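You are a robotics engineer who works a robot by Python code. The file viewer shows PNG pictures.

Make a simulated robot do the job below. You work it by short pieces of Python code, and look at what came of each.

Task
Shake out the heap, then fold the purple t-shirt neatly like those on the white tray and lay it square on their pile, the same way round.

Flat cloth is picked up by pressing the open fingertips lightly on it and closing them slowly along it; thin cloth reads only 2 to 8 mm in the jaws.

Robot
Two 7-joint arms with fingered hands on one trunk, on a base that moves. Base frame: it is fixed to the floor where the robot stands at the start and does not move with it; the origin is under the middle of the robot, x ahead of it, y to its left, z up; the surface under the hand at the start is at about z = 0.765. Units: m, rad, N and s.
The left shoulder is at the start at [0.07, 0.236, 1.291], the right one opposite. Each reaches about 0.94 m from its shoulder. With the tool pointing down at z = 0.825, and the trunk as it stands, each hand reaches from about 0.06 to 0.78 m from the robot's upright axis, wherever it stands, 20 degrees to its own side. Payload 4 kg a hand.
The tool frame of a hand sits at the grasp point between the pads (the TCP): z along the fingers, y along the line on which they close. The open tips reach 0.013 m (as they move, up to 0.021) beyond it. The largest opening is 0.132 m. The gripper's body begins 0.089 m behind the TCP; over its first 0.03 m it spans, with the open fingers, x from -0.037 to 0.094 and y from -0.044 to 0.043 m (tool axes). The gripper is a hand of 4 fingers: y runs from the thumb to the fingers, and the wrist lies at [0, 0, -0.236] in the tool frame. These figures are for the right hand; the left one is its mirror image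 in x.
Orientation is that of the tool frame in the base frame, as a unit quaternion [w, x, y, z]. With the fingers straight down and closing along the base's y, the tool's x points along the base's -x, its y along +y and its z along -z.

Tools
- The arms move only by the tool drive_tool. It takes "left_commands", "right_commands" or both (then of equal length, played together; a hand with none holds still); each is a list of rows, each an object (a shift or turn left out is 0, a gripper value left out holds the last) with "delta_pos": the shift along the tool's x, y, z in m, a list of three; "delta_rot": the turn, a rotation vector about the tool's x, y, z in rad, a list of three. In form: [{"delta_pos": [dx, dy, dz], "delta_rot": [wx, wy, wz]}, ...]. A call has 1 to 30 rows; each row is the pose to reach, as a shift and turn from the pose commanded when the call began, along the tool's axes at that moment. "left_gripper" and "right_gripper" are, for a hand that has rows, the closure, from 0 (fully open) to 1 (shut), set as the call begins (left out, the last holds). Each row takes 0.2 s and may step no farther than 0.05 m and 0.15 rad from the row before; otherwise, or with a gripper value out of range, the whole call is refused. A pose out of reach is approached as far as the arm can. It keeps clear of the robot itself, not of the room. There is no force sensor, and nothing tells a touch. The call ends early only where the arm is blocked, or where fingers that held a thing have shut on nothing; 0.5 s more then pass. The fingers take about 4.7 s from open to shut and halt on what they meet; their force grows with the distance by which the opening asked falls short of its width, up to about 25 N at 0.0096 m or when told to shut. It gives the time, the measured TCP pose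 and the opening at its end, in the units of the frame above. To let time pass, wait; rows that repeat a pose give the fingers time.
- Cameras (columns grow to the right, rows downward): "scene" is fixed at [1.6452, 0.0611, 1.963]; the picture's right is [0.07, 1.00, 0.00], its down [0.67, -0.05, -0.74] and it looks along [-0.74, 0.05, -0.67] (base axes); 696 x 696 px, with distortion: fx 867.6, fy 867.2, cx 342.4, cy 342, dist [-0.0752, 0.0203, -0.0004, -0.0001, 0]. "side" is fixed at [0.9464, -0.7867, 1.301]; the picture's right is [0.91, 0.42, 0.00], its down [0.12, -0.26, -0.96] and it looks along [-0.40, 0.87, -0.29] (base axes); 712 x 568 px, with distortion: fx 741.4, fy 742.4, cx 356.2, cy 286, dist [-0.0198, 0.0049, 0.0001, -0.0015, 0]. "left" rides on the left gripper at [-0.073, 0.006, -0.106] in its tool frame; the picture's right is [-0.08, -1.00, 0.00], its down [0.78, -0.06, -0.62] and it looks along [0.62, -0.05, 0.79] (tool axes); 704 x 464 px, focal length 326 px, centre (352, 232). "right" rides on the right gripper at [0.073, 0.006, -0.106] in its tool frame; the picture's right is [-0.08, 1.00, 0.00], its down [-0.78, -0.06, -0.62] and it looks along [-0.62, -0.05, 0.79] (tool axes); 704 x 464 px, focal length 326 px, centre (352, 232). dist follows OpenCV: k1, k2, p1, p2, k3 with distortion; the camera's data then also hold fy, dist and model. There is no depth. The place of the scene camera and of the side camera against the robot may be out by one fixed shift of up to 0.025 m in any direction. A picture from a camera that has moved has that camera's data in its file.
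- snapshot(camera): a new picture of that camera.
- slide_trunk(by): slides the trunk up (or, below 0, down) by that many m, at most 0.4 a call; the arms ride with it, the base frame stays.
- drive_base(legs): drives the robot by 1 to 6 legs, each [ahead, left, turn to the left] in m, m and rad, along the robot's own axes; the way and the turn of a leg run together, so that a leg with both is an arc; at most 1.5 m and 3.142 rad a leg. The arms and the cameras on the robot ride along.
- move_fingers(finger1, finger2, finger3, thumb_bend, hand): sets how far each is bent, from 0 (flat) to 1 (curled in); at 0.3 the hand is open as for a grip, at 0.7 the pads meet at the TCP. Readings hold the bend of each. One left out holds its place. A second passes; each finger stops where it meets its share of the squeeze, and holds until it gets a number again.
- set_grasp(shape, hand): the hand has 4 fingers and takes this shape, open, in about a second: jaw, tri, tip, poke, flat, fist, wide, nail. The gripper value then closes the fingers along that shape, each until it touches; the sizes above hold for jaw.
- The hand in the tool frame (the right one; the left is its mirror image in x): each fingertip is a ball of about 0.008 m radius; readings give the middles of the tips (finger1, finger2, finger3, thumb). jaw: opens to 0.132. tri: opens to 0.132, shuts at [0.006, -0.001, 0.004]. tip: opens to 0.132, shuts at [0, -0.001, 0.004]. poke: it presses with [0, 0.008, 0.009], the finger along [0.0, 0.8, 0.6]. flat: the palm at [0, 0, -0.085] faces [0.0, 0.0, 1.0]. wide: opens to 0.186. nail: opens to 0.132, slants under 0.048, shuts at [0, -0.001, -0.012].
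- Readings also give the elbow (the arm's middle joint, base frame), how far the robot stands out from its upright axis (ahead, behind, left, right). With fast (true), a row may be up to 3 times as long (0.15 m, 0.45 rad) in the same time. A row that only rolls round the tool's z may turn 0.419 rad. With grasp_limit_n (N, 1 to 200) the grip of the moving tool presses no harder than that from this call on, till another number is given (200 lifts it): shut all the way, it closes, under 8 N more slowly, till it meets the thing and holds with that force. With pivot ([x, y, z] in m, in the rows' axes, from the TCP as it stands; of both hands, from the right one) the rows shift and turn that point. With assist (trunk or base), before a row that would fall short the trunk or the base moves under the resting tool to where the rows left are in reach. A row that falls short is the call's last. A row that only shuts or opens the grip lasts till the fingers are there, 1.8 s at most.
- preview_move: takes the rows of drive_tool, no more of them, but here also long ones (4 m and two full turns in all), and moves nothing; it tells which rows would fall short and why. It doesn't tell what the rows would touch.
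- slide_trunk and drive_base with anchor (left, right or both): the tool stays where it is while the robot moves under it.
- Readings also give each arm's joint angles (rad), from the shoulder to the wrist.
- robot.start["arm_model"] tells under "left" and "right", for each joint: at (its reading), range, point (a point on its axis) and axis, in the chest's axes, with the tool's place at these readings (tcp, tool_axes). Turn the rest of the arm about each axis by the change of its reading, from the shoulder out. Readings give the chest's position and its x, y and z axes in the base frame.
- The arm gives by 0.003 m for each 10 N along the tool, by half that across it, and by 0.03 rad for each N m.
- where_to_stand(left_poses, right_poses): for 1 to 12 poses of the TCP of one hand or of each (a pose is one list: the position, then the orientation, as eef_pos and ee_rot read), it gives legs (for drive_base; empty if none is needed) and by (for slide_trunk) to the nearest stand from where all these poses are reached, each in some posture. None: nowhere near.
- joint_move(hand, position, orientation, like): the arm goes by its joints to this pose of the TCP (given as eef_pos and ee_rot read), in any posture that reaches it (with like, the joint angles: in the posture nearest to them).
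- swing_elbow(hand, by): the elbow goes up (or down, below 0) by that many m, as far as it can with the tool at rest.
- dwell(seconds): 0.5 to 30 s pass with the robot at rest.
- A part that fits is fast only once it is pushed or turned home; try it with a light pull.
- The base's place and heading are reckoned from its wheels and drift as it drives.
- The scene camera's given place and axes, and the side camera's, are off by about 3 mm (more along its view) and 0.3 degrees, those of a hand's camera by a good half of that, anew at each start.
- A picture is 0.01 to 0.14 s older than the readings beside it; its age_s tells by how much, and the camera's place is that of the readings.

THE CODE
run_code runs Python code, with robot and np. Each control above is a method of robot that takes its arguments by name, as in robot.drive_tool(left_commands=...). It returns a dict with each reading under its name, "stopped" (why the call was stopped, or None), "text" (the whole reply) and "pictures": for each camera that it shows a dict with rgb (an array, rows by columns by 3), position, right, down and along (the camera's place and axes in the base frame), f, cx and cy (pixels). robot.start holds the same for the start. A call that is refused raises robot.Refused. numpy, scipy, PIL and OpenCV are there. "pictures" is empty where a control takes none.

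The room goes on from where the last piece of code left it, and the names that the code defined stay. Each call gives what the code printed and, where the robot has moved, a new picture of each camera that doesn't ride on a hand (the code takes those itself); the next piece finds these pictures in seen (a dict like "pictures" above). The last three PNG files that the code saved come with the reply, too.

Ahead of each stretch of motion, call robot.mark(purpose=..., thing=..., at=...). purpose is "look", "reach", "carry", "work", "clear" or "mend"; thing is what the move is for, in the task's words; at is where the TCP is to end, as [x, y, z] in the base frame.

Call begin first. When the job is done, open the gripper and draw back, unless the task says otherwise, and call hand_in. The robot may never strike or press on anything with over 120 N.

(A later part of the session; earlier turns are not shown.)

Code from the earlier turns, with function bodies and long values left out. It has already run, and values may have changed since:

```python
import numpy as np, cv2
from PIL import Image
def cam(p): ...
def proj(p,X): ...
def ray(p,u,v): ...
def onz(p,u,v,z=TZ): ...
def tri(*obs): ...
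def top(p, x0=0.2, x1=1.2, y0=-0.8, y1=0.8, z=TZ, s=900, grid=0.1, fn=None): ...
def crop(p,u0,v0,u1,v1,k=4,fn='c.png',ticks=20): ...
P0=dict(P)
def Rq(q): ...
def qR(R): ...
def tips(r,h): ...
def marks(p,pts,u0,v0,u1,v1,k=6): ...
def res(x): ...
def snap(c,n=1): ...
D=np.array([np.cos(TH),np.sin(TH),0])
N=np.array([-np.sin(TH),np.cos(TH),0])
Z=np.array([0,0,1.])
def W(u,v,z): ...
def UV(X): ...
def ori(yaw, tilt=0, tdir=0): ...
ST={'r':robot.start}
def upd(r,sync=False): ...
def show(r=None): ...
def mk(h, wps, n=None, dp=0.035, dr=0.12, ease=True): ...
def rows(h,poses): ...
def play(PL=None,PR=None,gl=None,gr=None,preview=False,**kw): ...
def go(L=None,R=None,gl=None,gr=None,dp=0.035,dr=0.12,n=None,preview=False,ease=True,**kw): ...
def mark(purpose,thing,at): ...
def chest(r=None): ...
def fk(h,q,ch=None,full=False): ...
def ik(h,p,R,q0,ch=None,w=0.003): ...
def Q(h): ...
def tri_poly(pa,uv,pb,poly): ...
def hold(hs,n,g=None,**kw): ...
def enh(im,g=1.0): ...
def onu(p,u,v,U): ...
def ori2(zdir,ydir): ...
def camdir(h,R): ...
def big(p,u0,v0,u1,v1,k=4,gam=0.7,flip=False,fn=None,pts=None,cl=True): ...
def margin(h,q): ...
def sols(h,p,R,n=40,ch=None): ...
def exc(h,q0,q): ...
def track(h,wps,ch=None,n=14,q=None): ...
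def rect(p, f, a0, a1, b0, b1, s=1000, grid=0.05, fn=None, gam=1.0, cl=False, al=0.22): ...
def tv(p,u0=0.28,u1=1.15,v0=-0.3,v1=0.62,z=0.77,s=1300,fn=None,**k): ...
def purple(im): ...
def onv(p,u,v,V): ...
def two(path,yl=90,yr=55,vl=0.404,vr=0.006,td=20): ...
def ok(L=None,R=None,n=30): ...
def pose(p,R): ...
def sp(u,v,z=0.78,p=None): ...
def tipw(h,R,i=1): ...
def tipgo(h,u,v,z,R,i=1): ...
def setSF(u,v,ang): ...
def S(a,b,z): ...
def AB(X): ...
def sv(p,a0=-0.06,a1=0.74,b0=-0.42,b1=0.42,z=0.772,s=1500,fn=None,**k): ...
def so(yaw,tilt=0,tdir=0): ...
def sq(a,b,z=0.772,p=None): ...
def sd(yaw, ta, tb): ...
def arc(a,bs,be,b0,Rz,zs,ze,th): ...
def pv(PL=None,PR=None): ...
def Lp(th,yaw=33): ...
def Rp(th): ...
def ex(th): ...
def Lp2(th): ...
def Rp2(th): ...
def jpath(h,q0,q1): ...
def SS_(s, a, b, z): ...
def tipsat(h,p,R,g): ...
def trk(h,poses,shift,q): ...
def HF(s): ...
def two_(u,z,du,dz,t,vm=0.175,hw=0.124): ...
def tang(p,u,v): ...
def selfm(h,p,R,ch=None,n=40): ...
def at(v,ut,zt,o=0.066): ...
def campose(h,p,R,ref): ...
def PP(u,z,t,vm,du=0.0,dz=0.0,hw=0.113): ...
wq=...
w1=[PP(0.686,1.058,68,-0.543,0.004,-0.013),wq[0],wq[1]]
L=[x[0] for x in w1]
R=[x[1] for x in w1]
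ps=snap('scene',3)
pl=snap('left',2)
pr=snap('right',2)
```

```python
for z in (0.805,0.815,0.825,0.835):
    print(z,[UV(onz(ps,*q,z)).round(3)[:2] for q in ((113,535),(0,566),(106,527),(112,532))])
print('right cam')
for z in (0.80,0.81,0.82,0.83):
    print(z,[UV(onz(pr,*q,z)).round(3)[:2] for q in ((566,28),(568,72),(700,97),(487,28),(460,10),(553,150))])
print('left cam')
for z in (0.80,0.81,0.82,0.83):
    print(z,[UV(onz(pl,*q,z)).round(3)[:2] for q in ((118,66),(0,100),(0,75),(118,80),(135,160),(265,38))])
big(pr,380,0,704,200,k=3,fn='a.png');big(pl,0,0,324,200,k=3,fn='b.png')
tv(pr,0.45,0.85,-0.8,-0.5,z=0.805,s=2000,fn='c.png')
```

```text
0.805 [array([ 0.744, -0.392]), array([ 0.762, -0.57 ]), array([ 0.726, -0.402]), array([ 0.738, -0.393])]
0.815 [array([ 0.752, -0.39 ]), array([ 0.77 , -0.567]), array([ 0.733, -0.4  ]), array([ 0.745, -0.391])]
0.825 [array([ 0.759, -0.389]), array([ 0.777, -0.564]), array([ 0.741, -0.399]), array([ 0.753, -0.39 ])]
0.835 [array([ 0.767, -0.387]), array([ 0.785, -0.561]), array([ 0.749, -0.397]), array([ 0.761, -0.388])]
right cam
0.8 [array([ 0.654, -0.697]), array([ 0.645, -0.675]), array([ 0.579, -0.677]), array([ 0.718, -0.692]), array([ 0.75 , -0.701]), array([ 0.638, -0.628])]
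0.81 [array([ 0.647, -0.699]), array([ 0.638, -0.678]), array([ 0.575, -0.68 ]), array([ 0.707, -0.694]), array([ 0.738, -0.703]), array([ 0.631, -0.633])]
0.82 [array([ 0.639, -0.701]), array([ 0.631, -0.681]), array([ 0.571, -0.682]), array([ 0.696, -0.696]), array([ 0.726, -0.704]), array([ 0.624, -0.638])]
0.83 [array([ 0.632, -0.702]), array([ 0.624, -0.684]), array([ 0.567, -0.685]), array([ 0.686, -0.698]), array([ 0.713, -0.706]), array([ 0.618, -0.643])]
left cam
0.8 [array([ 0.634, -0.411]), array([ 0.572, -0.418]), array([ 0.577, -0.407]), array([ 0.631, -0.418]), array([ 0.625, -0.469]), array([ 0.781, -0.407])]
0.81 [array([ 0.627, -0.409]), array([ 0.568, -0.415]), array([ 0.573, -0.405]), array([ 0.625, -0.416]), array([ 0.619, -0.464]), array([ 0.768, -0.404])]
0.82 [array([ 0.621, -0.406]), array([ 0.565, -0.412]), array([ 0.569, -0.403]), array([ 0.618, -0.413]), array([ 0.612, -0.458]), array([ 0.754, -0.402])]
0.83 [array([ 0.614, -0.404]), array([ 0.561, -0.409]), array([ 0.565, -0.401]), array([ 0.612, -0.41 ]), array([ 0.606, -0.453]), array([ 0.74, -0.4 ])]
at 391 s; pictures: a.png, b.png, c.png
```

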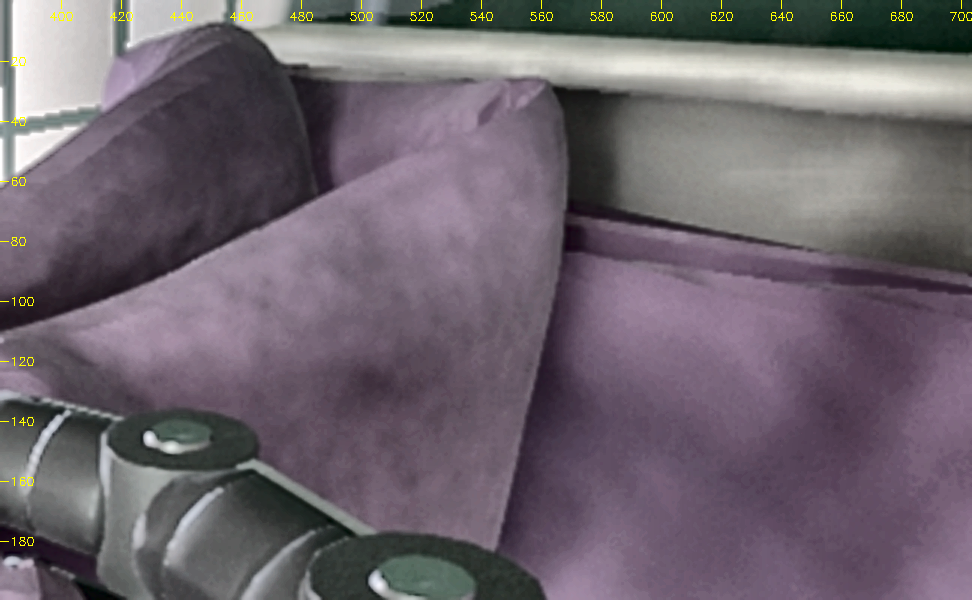

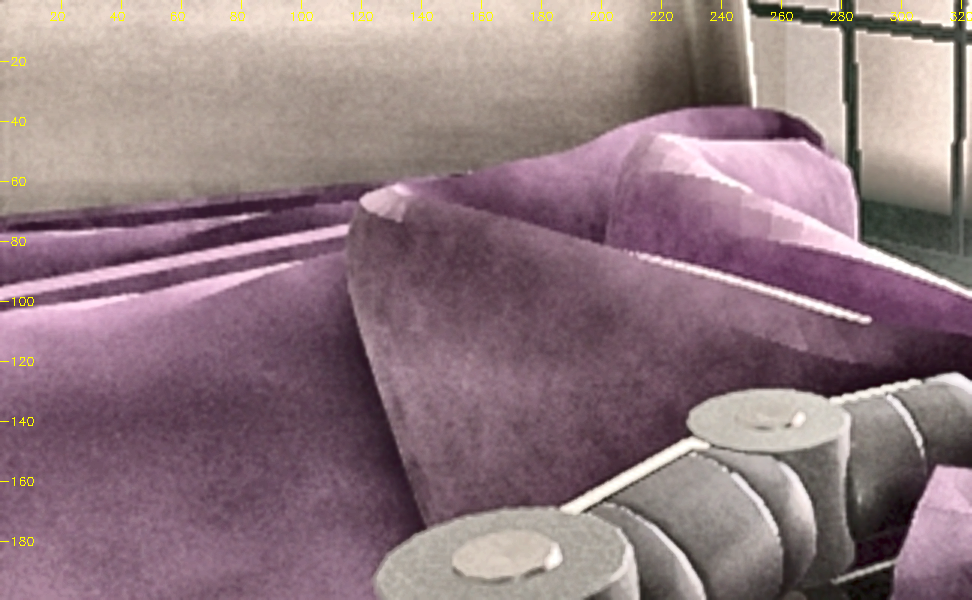

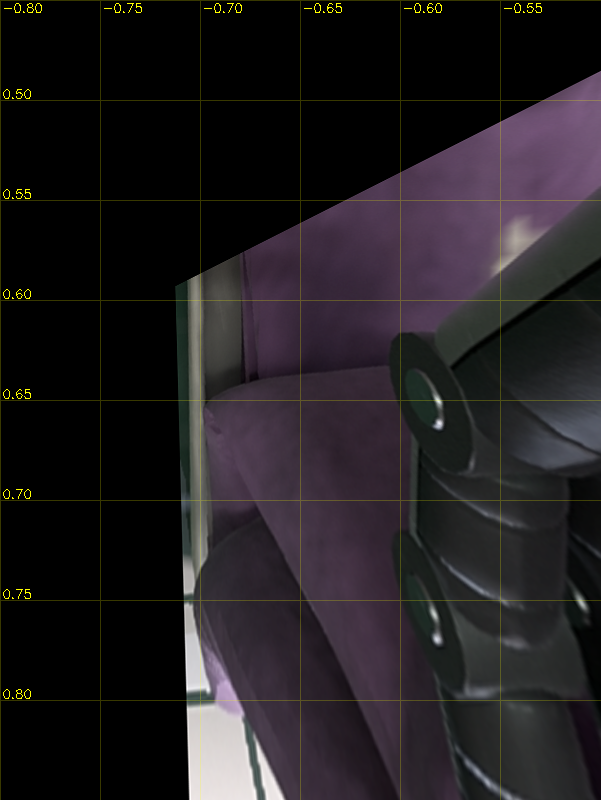

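```python
pd=snap('side',3)
big(pd,120,380,400,568,k=4,fn='a.png')
big(ps,0,350,130,480,k=7,fn='b.png')
for h in ('left','right'):
    print(h,[UV(t).round(3) for t in tips(ST['r'],h)] if not isinstance(tips(ST['r'],h),dict) else {k:UV(v).round(3) for k,v in tips(ST['r'],h).items()})
```

```text
left [array([ 0.59 , -0.41 ,  0.958]), array([ 0.59 , -0.433,  0.958]), array([ 0.592, -0.456,  0.959]), array([ 0.595, -0.433,  0.981])]
right [array([ 0.6  , -0.68 ,  0.946]), array([ 0.598, -0.658,  0.947]), array([ 0.599, -0.635,  0.947]), array([ 0.605, -0.659,  0.969])]
at 391 s; pictures: a.png, b.png
```

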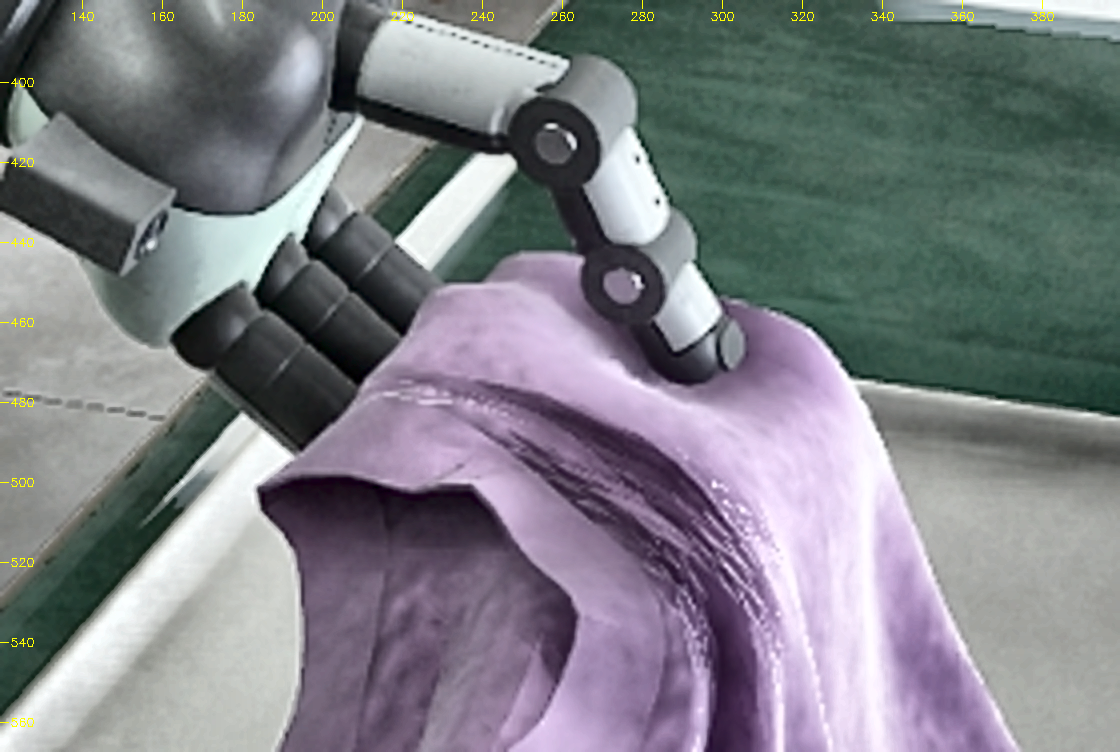

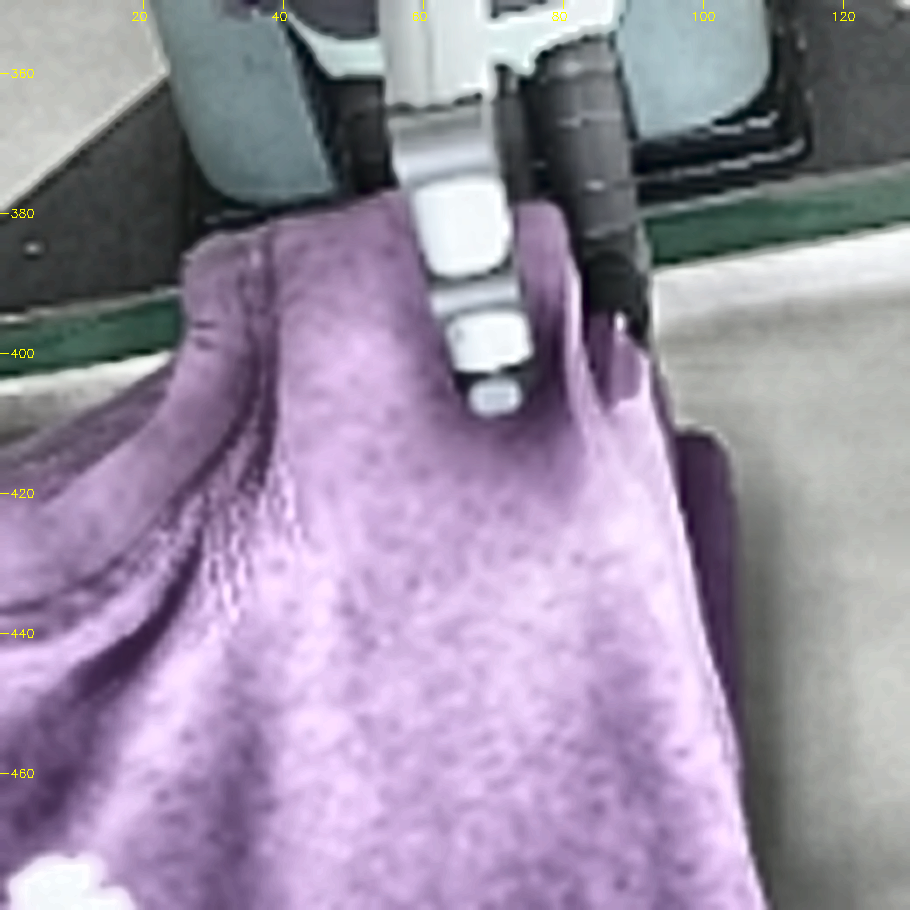

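```python
def tool_pt(h,u,v,x):
    s=-1 if h=='left' else 1
    c=np.array([s*0.073,0.006,-0.106])
    if h=='left': rt,dn,al=np.array([-0.08,-1,0]),np.array([0.78,-0.06,-0.62]),np.array([0.62,-0.05,0.79])
    else: rt,dn,al=np.array([-0.08,1,0]),np.array([-0.78,-0.06,-0.62]),np.array([-0.62,-0.05,0.79])
    d=al+rt*(u-352)/326+dn*(v-232)/326
    return c+d*(s*x-c[0])/d[0]
for h,qs in (('left',((256,139),(167,188),(228,140),(125,190),(310,128))),('right',((440,146),(520,194),(466,146),(562,197),(380,140)))):
    for q in qs:
        P=tool_pt(h,*q,0.032)
        print(h,q,P.round(3),[round(-P[2]*np.cos(np.radians(t))-P[1]*np.sin(np.radians(t)),4) for t in (45,50,55,58,62)])
print(ST['r'].keys())
```

```text
left (256, 139) [-0.032  0.031 -0.012] [np.float64(-0.0139), np.float64(-0.0165), np.float64(-0.019), np.float64(-0.0204), np.float64(-0.0222)]
left (167, 188) [-0.032  0.044 -0.042] [np.float64(-0.0017), np.float64(-0.007), np.float64(-0.0123), np.float64(-0.0154), np.float64(-0.0195)]
left (228, 140) [-0.032  0.039 -0.014] [np.float64(-0.0177), np.float64(-0.0209), np.float64(-0.024), np.float64(-0.0257), np.float64(-0.0279)]
left (125, 190) [-0.032  0.053 -0.044] [np.float64(-0.0061), np.float64(-0.012), np.float64(-0.0179), np.float64(-0.0213), np.float64(-0.0258)]
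left (310, 128) [-0.032  0.017  0.   ] [np.float64(-0.0118), np.float64(-0.0128), np.float64(-0.0136), np.float64(-0.0141), np.float64(-0.0147)]
right (440, 146) [ 0.032  0.028 -0.016] [np.float64(-0.0084), np.float64(-0.0111), np.float64(-0.0137), np.float64(-0.0153), np.float64(-0.0172)]
right (520, 194) [ 0.032  0.04  -0.044] [np.float64(0.0029), np.float64(-0.0023), np.float64(-0.0075), np.float64(-0.0106), np.float64(-0.0146)]
right (466, 146) [ 0.032  0.035 -0.018] [np.float64(-0.0125), np.float64(-0.0157), np.float64(-0.0188), np.float64(-0.0206), np.float64(-0.0229)]
right (562, 197) [ 0.032  0.048 -0.046] [np.float64(-0.0012), np.float64(-0.007), np.float64(-0.0127), np.float64(-0.0161), np.float64(-0.0206)]
right (380, 140) [ 0.032  0.011 -0.009] [np.float64(-0.0018), np.float64(-0.0031), np.float64(-0.0043), np.float64(-0.005), np.float64(-0.0059)]
dict_keys(['stopped', 'text', 't', 'left_eef_pos', 'left_ee_rot', 'left_opening', 'left_shape', 'left_bend', 'left_fingertips', 'left_joint angles', 'left_elbow', 'right_eef_pos', 'right_ee_rot', 'right_opening', 'right_shape', 'right_bend', 'right_fingertips', 'right_joint angles', 'right_elbow', "left joints allow a turn about the tool's z of", "right joints allow a turn about the tool's z of", 'trunk travel left (down, up)', 'robot x, y, heading', 'stands out', 'chest position', 'chest axes', 'pictures'])
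at 391 s; pictures: none, as the robot has not moved
```

```python
w2=[PP(0.535,0.918,64,-0.546,0.011,-0.008),PP(0.493,0.872,60,-0.547,0.014,-0.004),PP(0.475,0.837,57,-0.548,0.015,-0.001)]
L=[x[0] for x in w2];R=[x[1] for x in w2]
if ok(L,R):
    mark('carry','purple t-shirt',L[-1][0])
    r=go(L,R,dp=0.018); show()
ps=snap('scene',3)
big(ps,0,320,220,590,k=4,fn='a.png')
pl=snap('left',2);pr=snap('right',2)
Image.fromarray(enh(pl['rgb'])).save('b.png');Image.fromarray(enh(pr['rgb'])).save('c.png')
```

```text
t 393.9 stopped None base [-0.0914, -0.5844, 0.195] trunk [-0.61, 0.33]
left uvz [ 0.4752 -0.4355  0.8399] z [ 0.84  0.02 -0.54] y [-0.54 -0.01 -0.84] open 0.0177 q [1.778, 0.466, -2.142, 1.922, -0.819, -0.963, -0.295] elb [ 0.19 -0.19  1.18]
right uvz [ 0.4901 -0.6613  0.8384] z [ 0.84  0.02 -0.54] y [-0.54 -0.01 -0.84] open 0.0173 q [1.763, 0.466, -2.131, 1.885, -0.789, -0.951, -0.332] elb [ 0.21 -0.92  1.18]
at 394 s; pictures: scene, side, a.png, b.png, c.png
```

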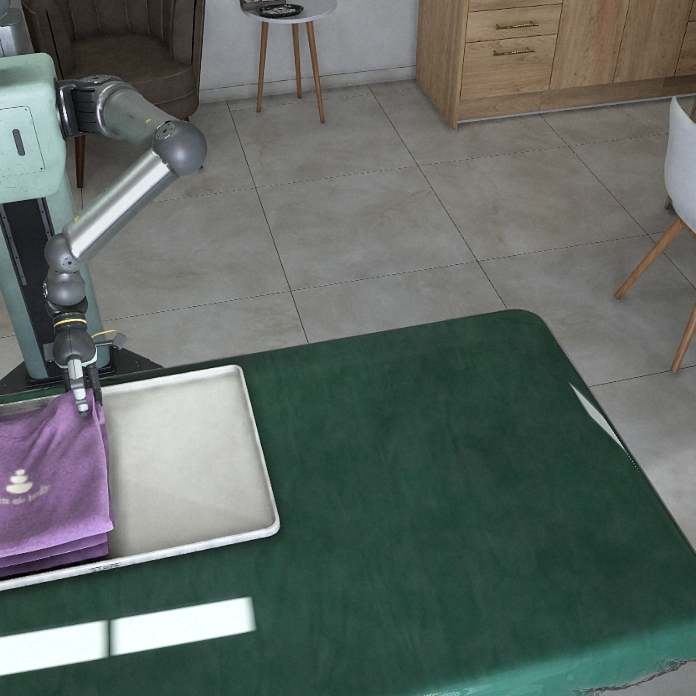

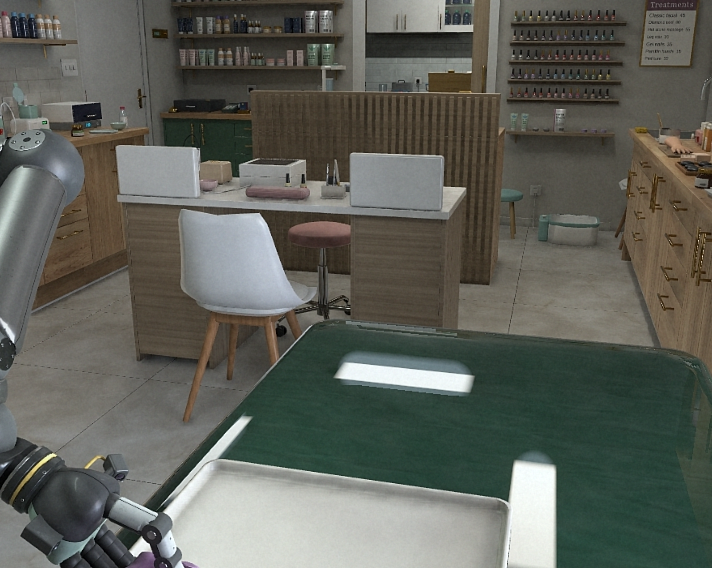

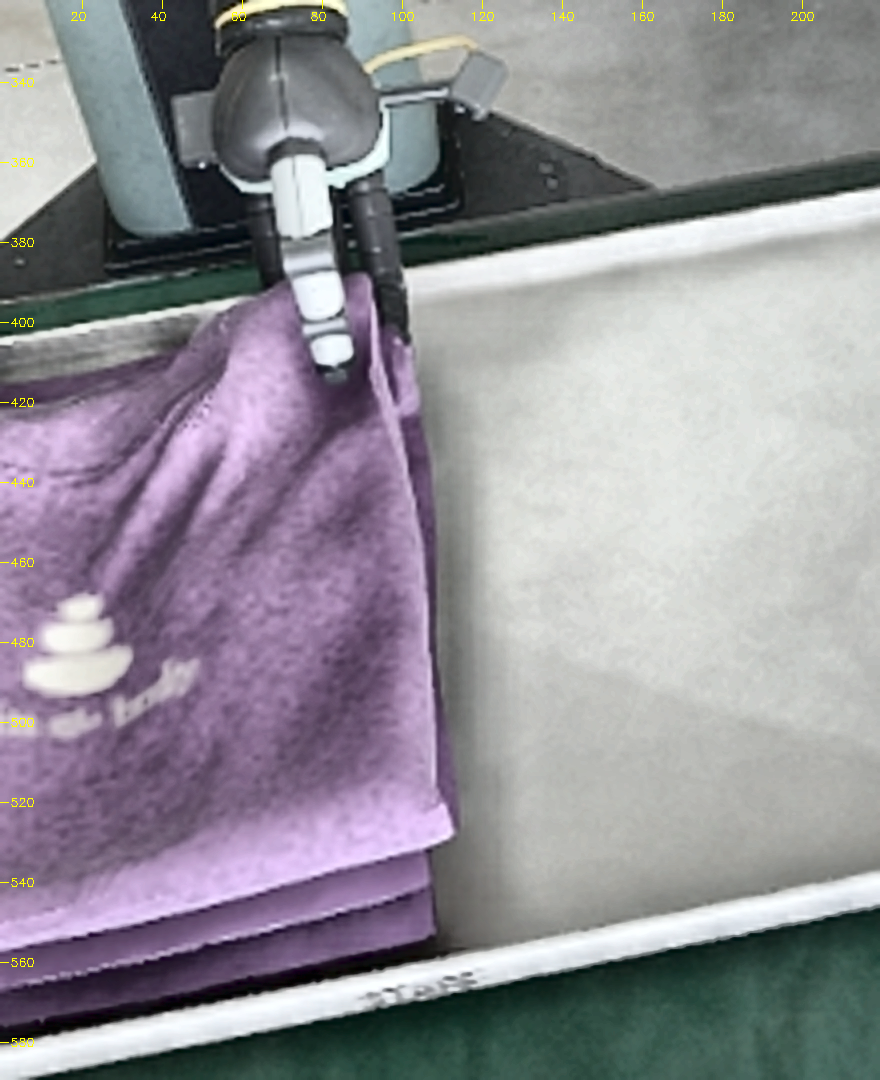

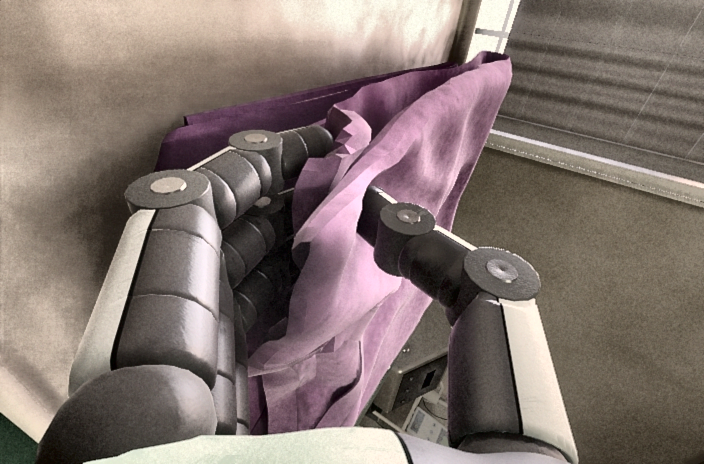

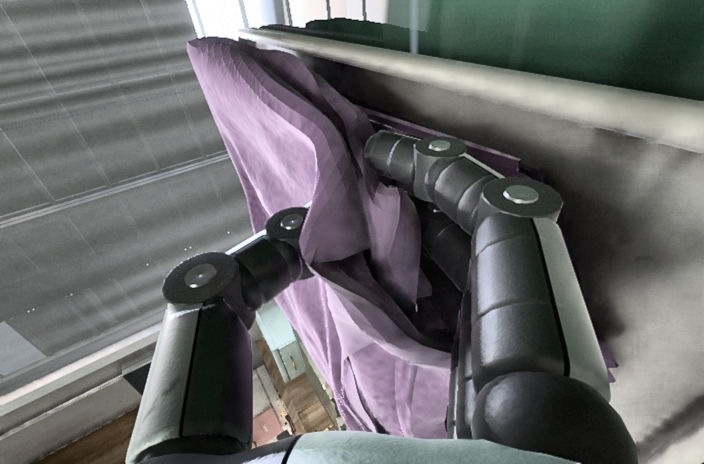

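```python
ps=snap('scene',6);pl=snap('left',5);pr=snap('right',5)
a=big(ps,0,370,120,470,k=7);b=big(P0['scene'],0,370,120,470,k=7)
Image.fromarray(np.vstack([a,b])).save('a.png')
big(pl,200,240,460,464,k=4,fn='b.png');big(pr,260,240,520,464,k=4,fn='c.png')
```

```text
at 394 s; pictures: a.png, b.png, c.png
```

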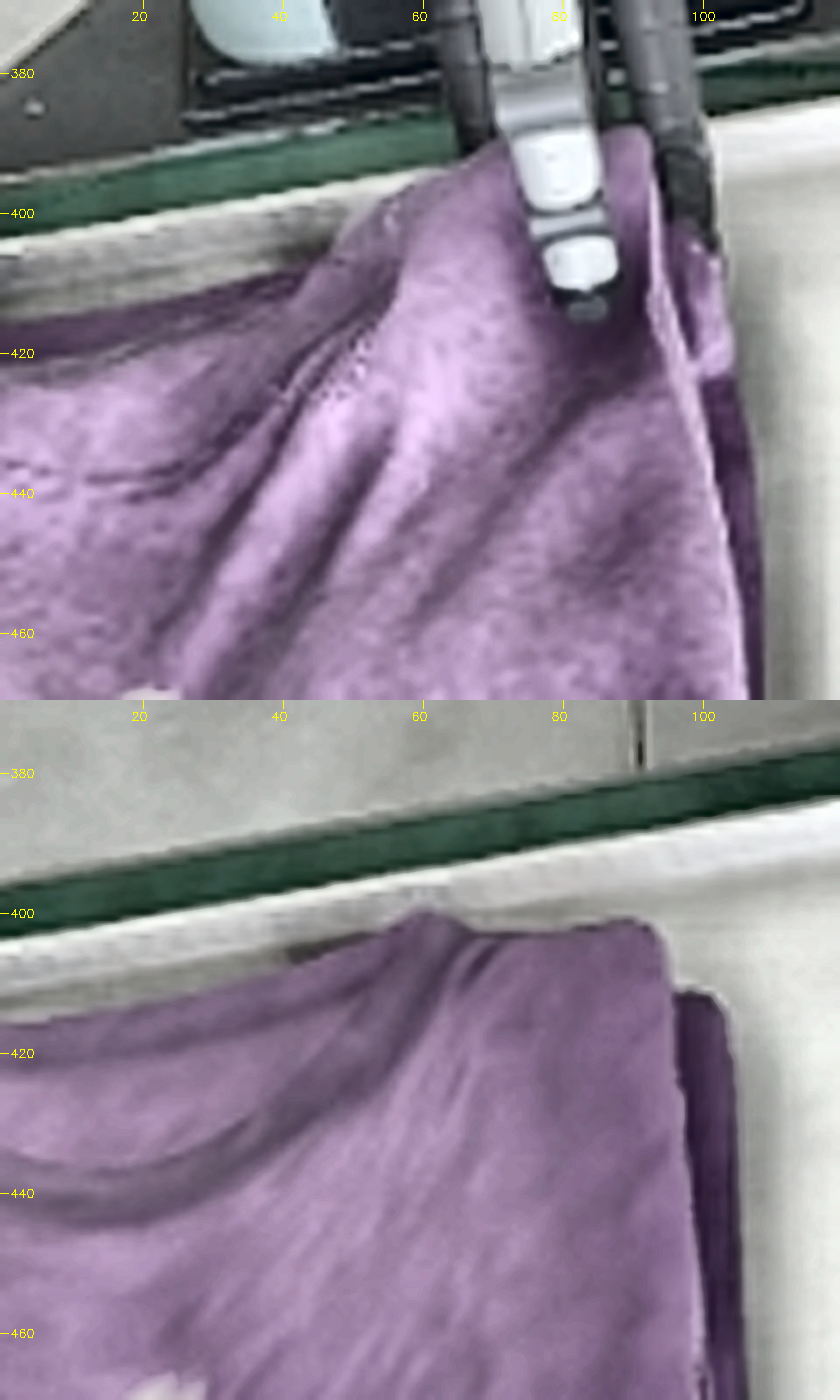

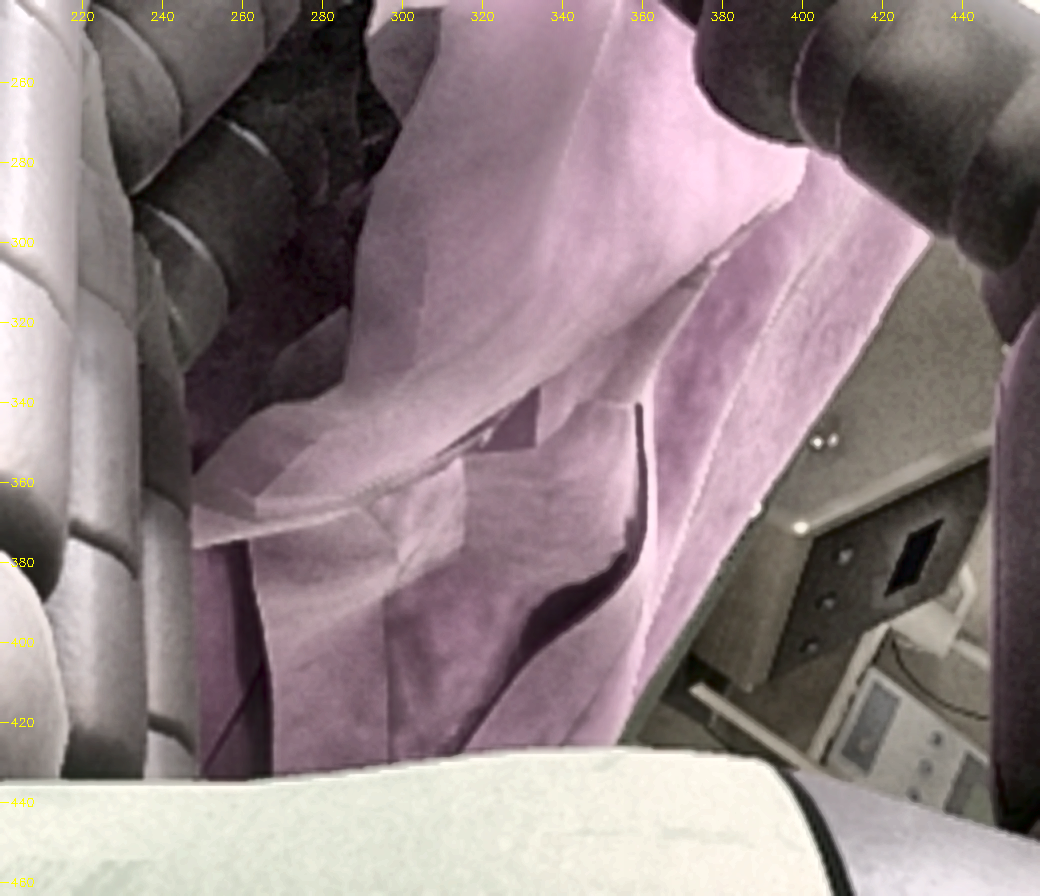

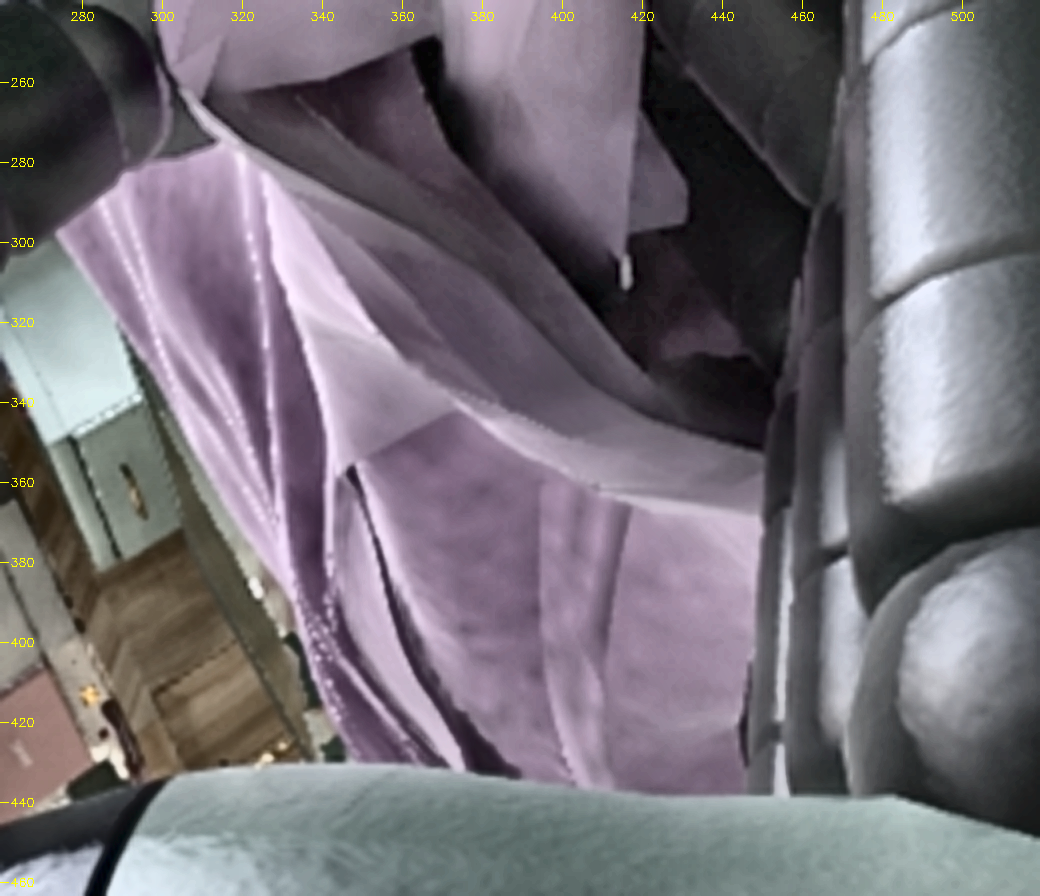

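```python
for z in (0.80,0.806,0.812,0.82):
    print(z,'L',[UV(onz(pl,*q,z)).round(3)[:2] for q in ((262,377),(267,410),(267,433),(295,410),(295,433),(250,432),(265,408),(182,118),(186,124),(165,140))])
    print(z,'R',[UV(onz(pr,*q,z)).round(3)[:2] for q in ((447,410),(445,430),(412,400),(520,160),(545,180),(615,380))])
print(UV(pl['position']),UV(pr['position']))
print(ST['r']['left_bend'],ST['r']['right_bend'])
ph=ST['r'];print(ph['text'][:1500])
```

```text
0.8 L [array([ 0.452, -0.567]), array([ 0.452, -0.612]), array([ 0.449, -0.644]), array([ 0.481, -0.665]), array([ 0.48, -0.71]), array([ 0.436, -0.614]), array([ 0.451, -0.606]), array([ 0.438, -0.399]), array([ 0.439, -0.401]), array([ 0.431, -0.404])]
0.8 R [array([ 0.453, -0.503]), array([ 0.45 , -0.474]), array([ 0.485, -0.457]), array([ 0.45 , -0.687]), array([ 0.441, -0.684]), array([ 0.4 , -0.63])]
0.806 L [array([ 0.448, -0.554]), array([ 0.448, -0.596]), array([ 0.445, -0.626]), array([ 0.475, -0.646]), array([ 0.474, -0.688]), array([ 0.432, -0.598]), array([ 0.446, -0.591]), array([ 0.434, -0.397]), array([ 0.435, -0.399]), array([ 0.428, -0.401])]
0.806 R [array([ 0.449, -0.518]), array([ 0.447, -0.491]), array([ 0.479, -0.475]), array([ 0.446, -0.691]), array([ 0.438, -0.688]), array([ 0.4  , -0.638])]
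0.812 L [array([ 0.443, -0.541]), array([ 0.443, -0.58 ]), array([ 0.44 , -0.608]), array([ 0.468, -0.626]), array([ 0.467, -0.665]), array([ 0.429, -0.582]), array([ 0.442, -0.575]), array([ 0.431, -0.394]), array([ 0.431, -0.396]), array([ 0.425, -0.399])]
0.812 R [array([ 0.445, -0.534]), array([ 0.443, -0.509]), array([ 0.473, -0.494]), array([ 0.443, -0.694]), array([ 0.435, -0.691]), array([ 0.4  , -0.644])]
0.82 L [array([ 0.437, -0.523]), array([ 0.437, -0.559]), array([ 0.434, -0.584]), array([ 0.46, -0.6 ]), array([ 0.459, -0.636]), array([ 0.424, -0.561]), array([ 0.436, -0.554]), array([ 0.426, -0.391]), array([ 0.426, -0.393]), array([ 0.42 , -0.395])]
0.82 R [array([ 0.441, -0.554]), array([ 0.439, -0.532]), array([ 0.466, -0.519]), array([ 0.438, -0.698]), array([ 0.431, -0.696]), array([ 0.4  , -0.654])]
[ 0.3814 -0.3633  0.8933] [ 0.3986 -0.737   0.8906]
[0.65, 0.65, 0.65, 0.69] [0.65, 0.65, 0.65, 0.69]
t: 393.9
left_eef_pos: [0.5436, -0.3464, 0.8399]
left_ee_rot: [-0.37, 0.678, -0.558, 0.304]
left_opening: 0.0177
left_shape: fingers
left_bend: [0.65, 0.65, 0.65, 0.69]
left_fingertips: [[-0.0228, 0.0157, 0.0051], [-0.0001, 0.016, 0.005], [0.0234, 0.0149, 0.0056], [0.0004, -0.0069, 0.0005]]
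left_joint angles: [1.778, 0.466, -2.142, 1.922, -0.819, -0.963, -0.295]
left_elbow: [0.22, -0.15, 1.1811]
right_eef_pos: [0.5975, -0.5661, 0.8384]
right_ee_rot: [-0.371, 0.676, -0.559, 0.304]
right_opening: 0.0173
right_shape: fingers
right_bend: [0.65, 0.65, 0.65, 0.69]
right_fingertips: [[0.0227, 0.0159, 0.0065], [-0.0002, 0.016, 0.0049], [-0.0231, 0.0159, 0.0056], [0.001, -0.0072, 0.0016]]
right_joint angles: [1.763, 0.466, -2.131, 1.885, -0.789, -0.951, -0.332]
right_elbow: [0.3631, -0.8721, 1.177]
left joints allow a turn about the tool's z of: [2.967, -6.283]
right joints allow a turn about the tool's z of: [6.283, -2.967]
trunk travel left (down, up): [-0.61, 0.33]
robot x, y, heading: [-0.0914, -0.5844, 0.195]
stands out: [0.7, 0.29, 0.45, 0.45]
chest position: [-0.0871, -0.5862, 1.1312]
chest axes: [[0.9811, 0.1932, -0.0029], [-0.1932, 0.9812, 0.0], [0.0029, 0.0006, 1.0]]
at 394 s; pictures: none, as the robot has not moved
```

```python
w3=[PP(0.455,0.841,57,-0.548,0.015,-0.001,hw=0.114),PP(0.41,0.842,56,-0.548,0.012,0,hw=0.118),PP(0.385,0.848,55,-0.548,0.010,0,hw=0.120)]
L=[x[0] for x in w3];R=[x[1] for x in w3]
if ok(L,R):
    mark('clear','purple t-shirt',L[-1][0])
    for h in ('left','right'):
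        r=robot.move_fingers(finger2=0.65,thumb_bend=0.5,hand=h);upd(r)
        print(h,r[h+'_bend'],r[h+'_opening'])
    r=go(L,R,dp=0.012); show()
ps=snap('scene',3)
big(ps,0,320,220,590,k=4,fn='a.png')
pl=snap('left',2);pr=snap('right',2)
Image.fromarray(enh(pl['rgb'])).save('b.png');Image.fromarray(enh(pr['rgb'])).save('c.png')
```

```text
left [0.66, 0.65, 0.67, 0.5] 0.0473
right [0.66, 0.66, 0.66, 0.5] 0.0462
t 399.3 stopped None base [-0.0914, -0.5844, 0.195] trunk [-0.61, 0.33]
left uvz [ 0.3851 -0.4283  0.8482] z [ 0.82  0.01 -0.58] y [-0.58 -0.01 -0.82] open 0.0473 q [1.758, 0.478, -2.042, 2.196, -1.297, -1.038, 0.168] elb [ 0.19 -0.18  1.18]
right uvz [ 0.3957 -0.6683  0.8474] z [ 0.82  0.02 -0.57] y [-0.57 -0.01 -0.82] open 0.0462 q [1.737, 0.469, -2.021, 2.169, -1.306, -1.042, 0.155] elb [ 0.21 -0.92  1.17]
at 399 s; pictures: scene, side, a.png, b.png, c.png
```

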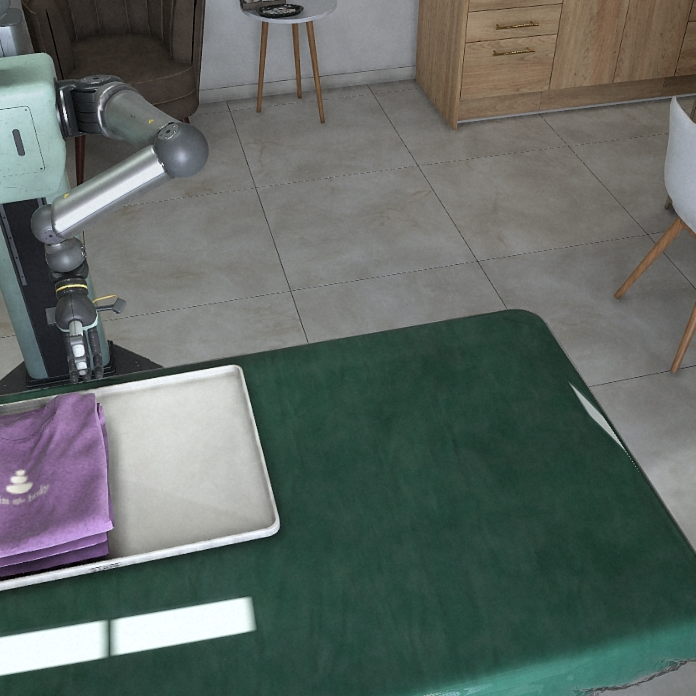

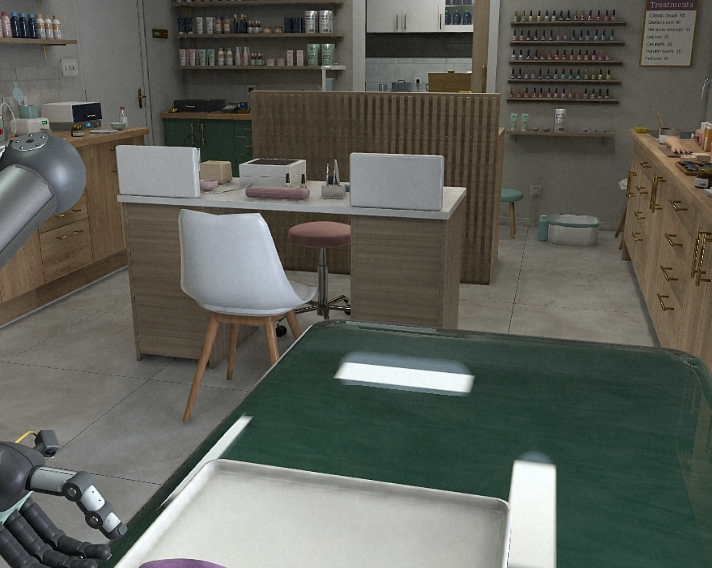

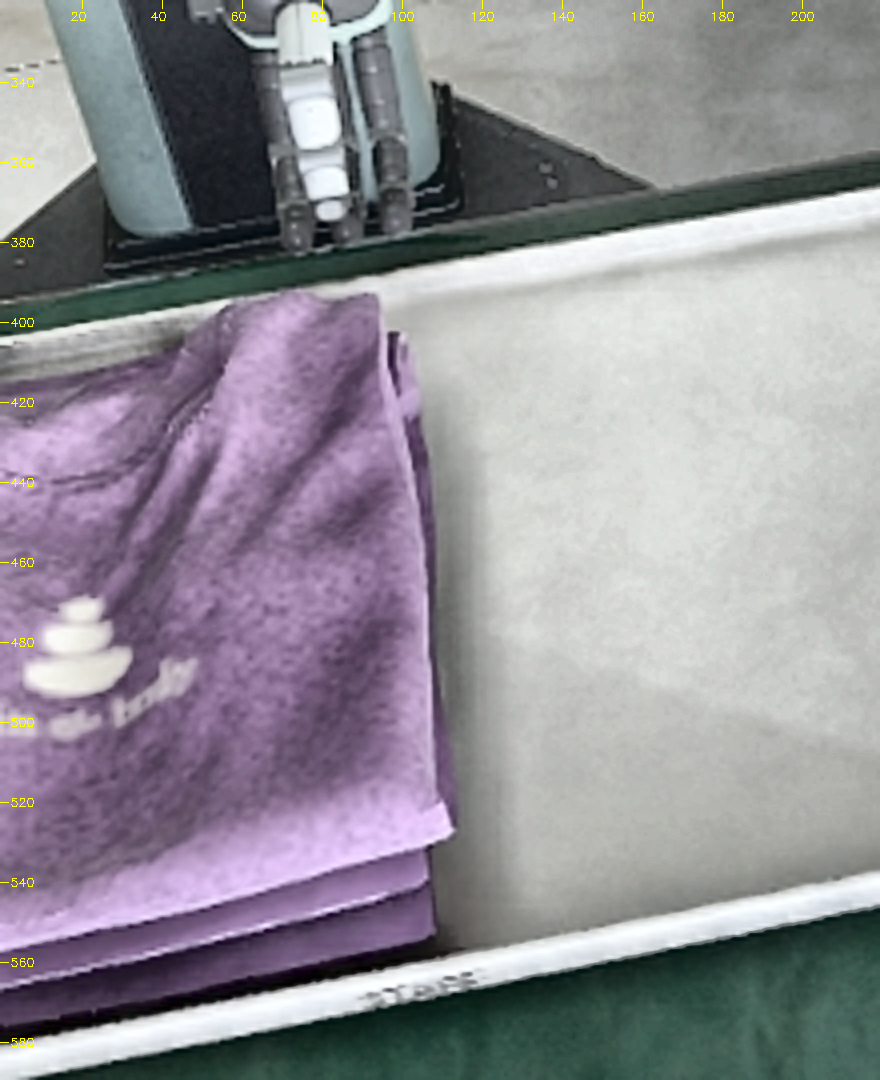

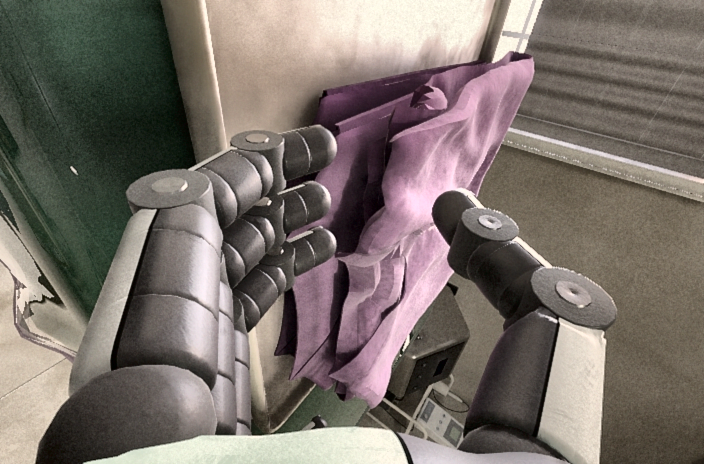

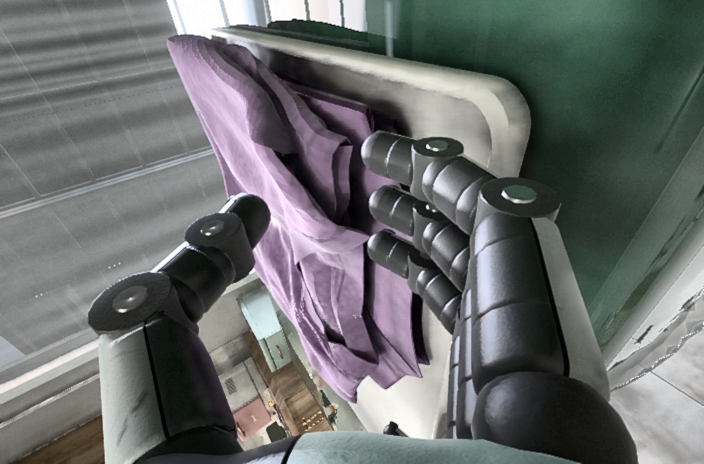

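```python
pl=snap('left',5);pr=snap('right',5)
def upright(p,az,el=-22,f=700,Wd=1100,H=700,fn=None):
    a=np.radians(az);e=np.radians(el)
    al=(D*np.cos(a)+N*np.sin(a))*np.cos(e)+Z*np.sin(e);rt=np.cross(al,Z);rt/=np.linalg.norm(rt);dn=np.cross(al,rt)
    x,y=np.meshgrid(np.arange(Wd)-Wd/2,np.arange(H)-H/2)
    d=al+x[...,None]*rt/f+y[...,None]*dn/f
    q=proj(p,(np.array(p['position'])+d).reshape(-1,3)).reshape(H,Wd,2).astype(np.float32)
    im=cv2.remap(np.ascontiguousarray(p['rgb']),q[...,0],q[...,1],cv2.INTER_CUBIC)
    im=enh((255*(im/255.)**0.75).astype(np.uint8))
    if fn: Image.fromarray(im).save(fn)
    return im
upright(pl,-42,-22,f=1000,fn='a.png');upright(pr,42,-22,f=1000,fn='b.png')
```

```text
at 399 s; pictures: a.png, b.png
```

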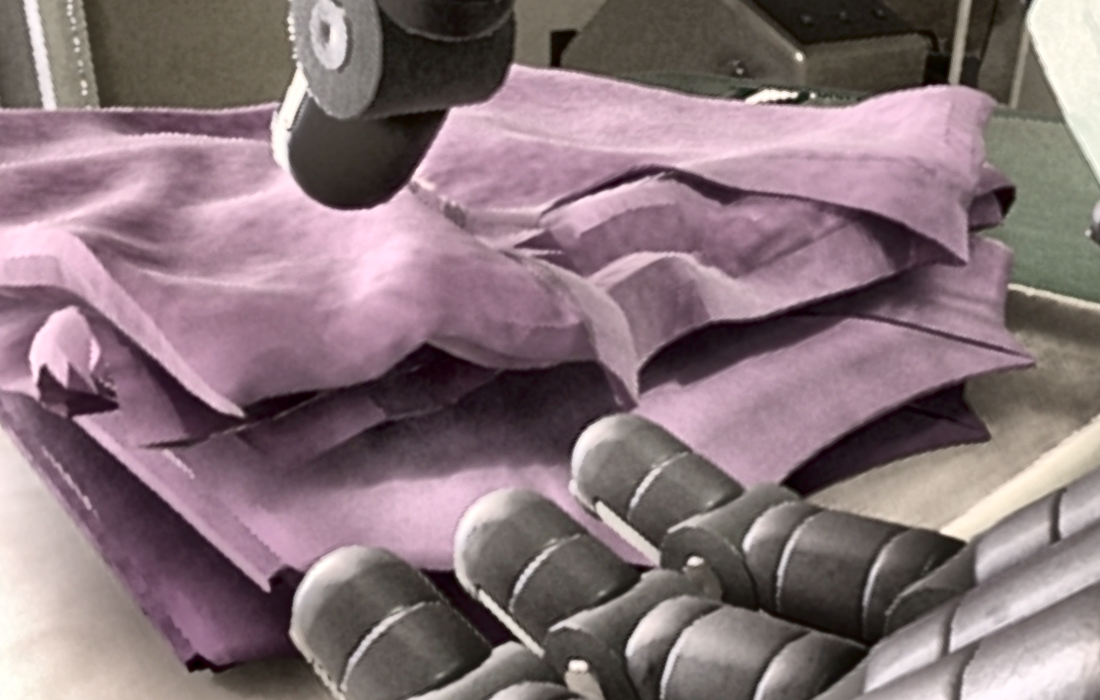

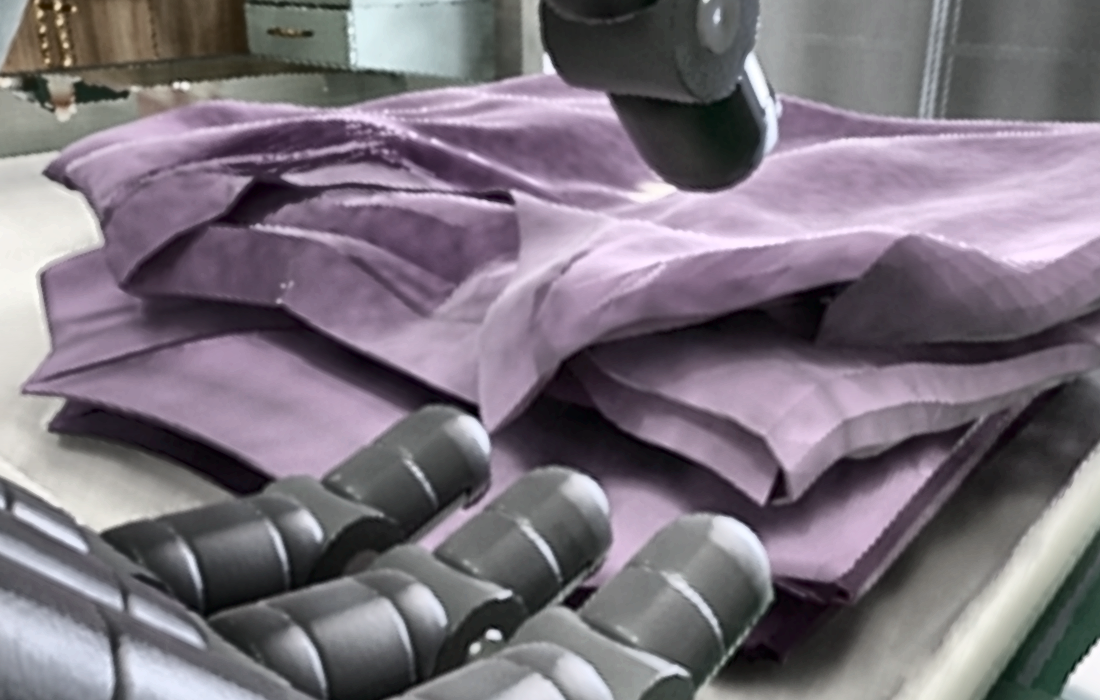

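```python
w4=[PP(0.378,0.91,50,-0.548,0.005,0,hw=0.125),PP(0.42,1.02,36,-0.548,0.0,0,hw=0.135)]
L=[x[0] for x in w4];R=[x[1] for x in w4]
if ok(L,R):
    mark('clear','purple t-shirt',L[-1][0])
    r=go(L,R,gl=0,gr=0,dp=0.02); show()
ps=snap('scene',3)
pl=snap('left',4);pr=snap('right',4)
a=tv(pl,0.33,0.83,-0.78,-0.32,z=0.825,s=1500);b=tv(pr,0.33,0.83,-0.78,-0.32,z=0.825,s=1500)
Image.fromarray(np.hstack([a,b])).save('a.png')
Image.fromarray(enh(pl['rgb'])).save('b.png');Image.fromarray(enh(pr['rgb'])).save('c.png')
```

```text
t 402.3 stopped None base [-0.0914, -0.5844, 0.195] trunk [-0.61, 0.33]
left uvz [ 0.42   -0.414   1.0201] z [ 0.59  0.01 -0.81] y [-0.81 -0.01 -0.59] open 0.1319 q [2.231, 0.56, -1.922, 1.974, -1.251, -0.106, -0.187] elb [ 0.12 -0.16  1.31]
right uvz [ 0.4204 -0.6831  1.0196] z [ 0.59  0.01 -0.81] y [-0.81 -0.02 -0.59] open 0.1316 q [2.225, 0.562, -1.906, 1.988, -1.264, -0.11, -0.164] elb [ 0.14 -0.95  1.31]
at 402 s; pictures: scene, side, a.png, b.png, c.png
```

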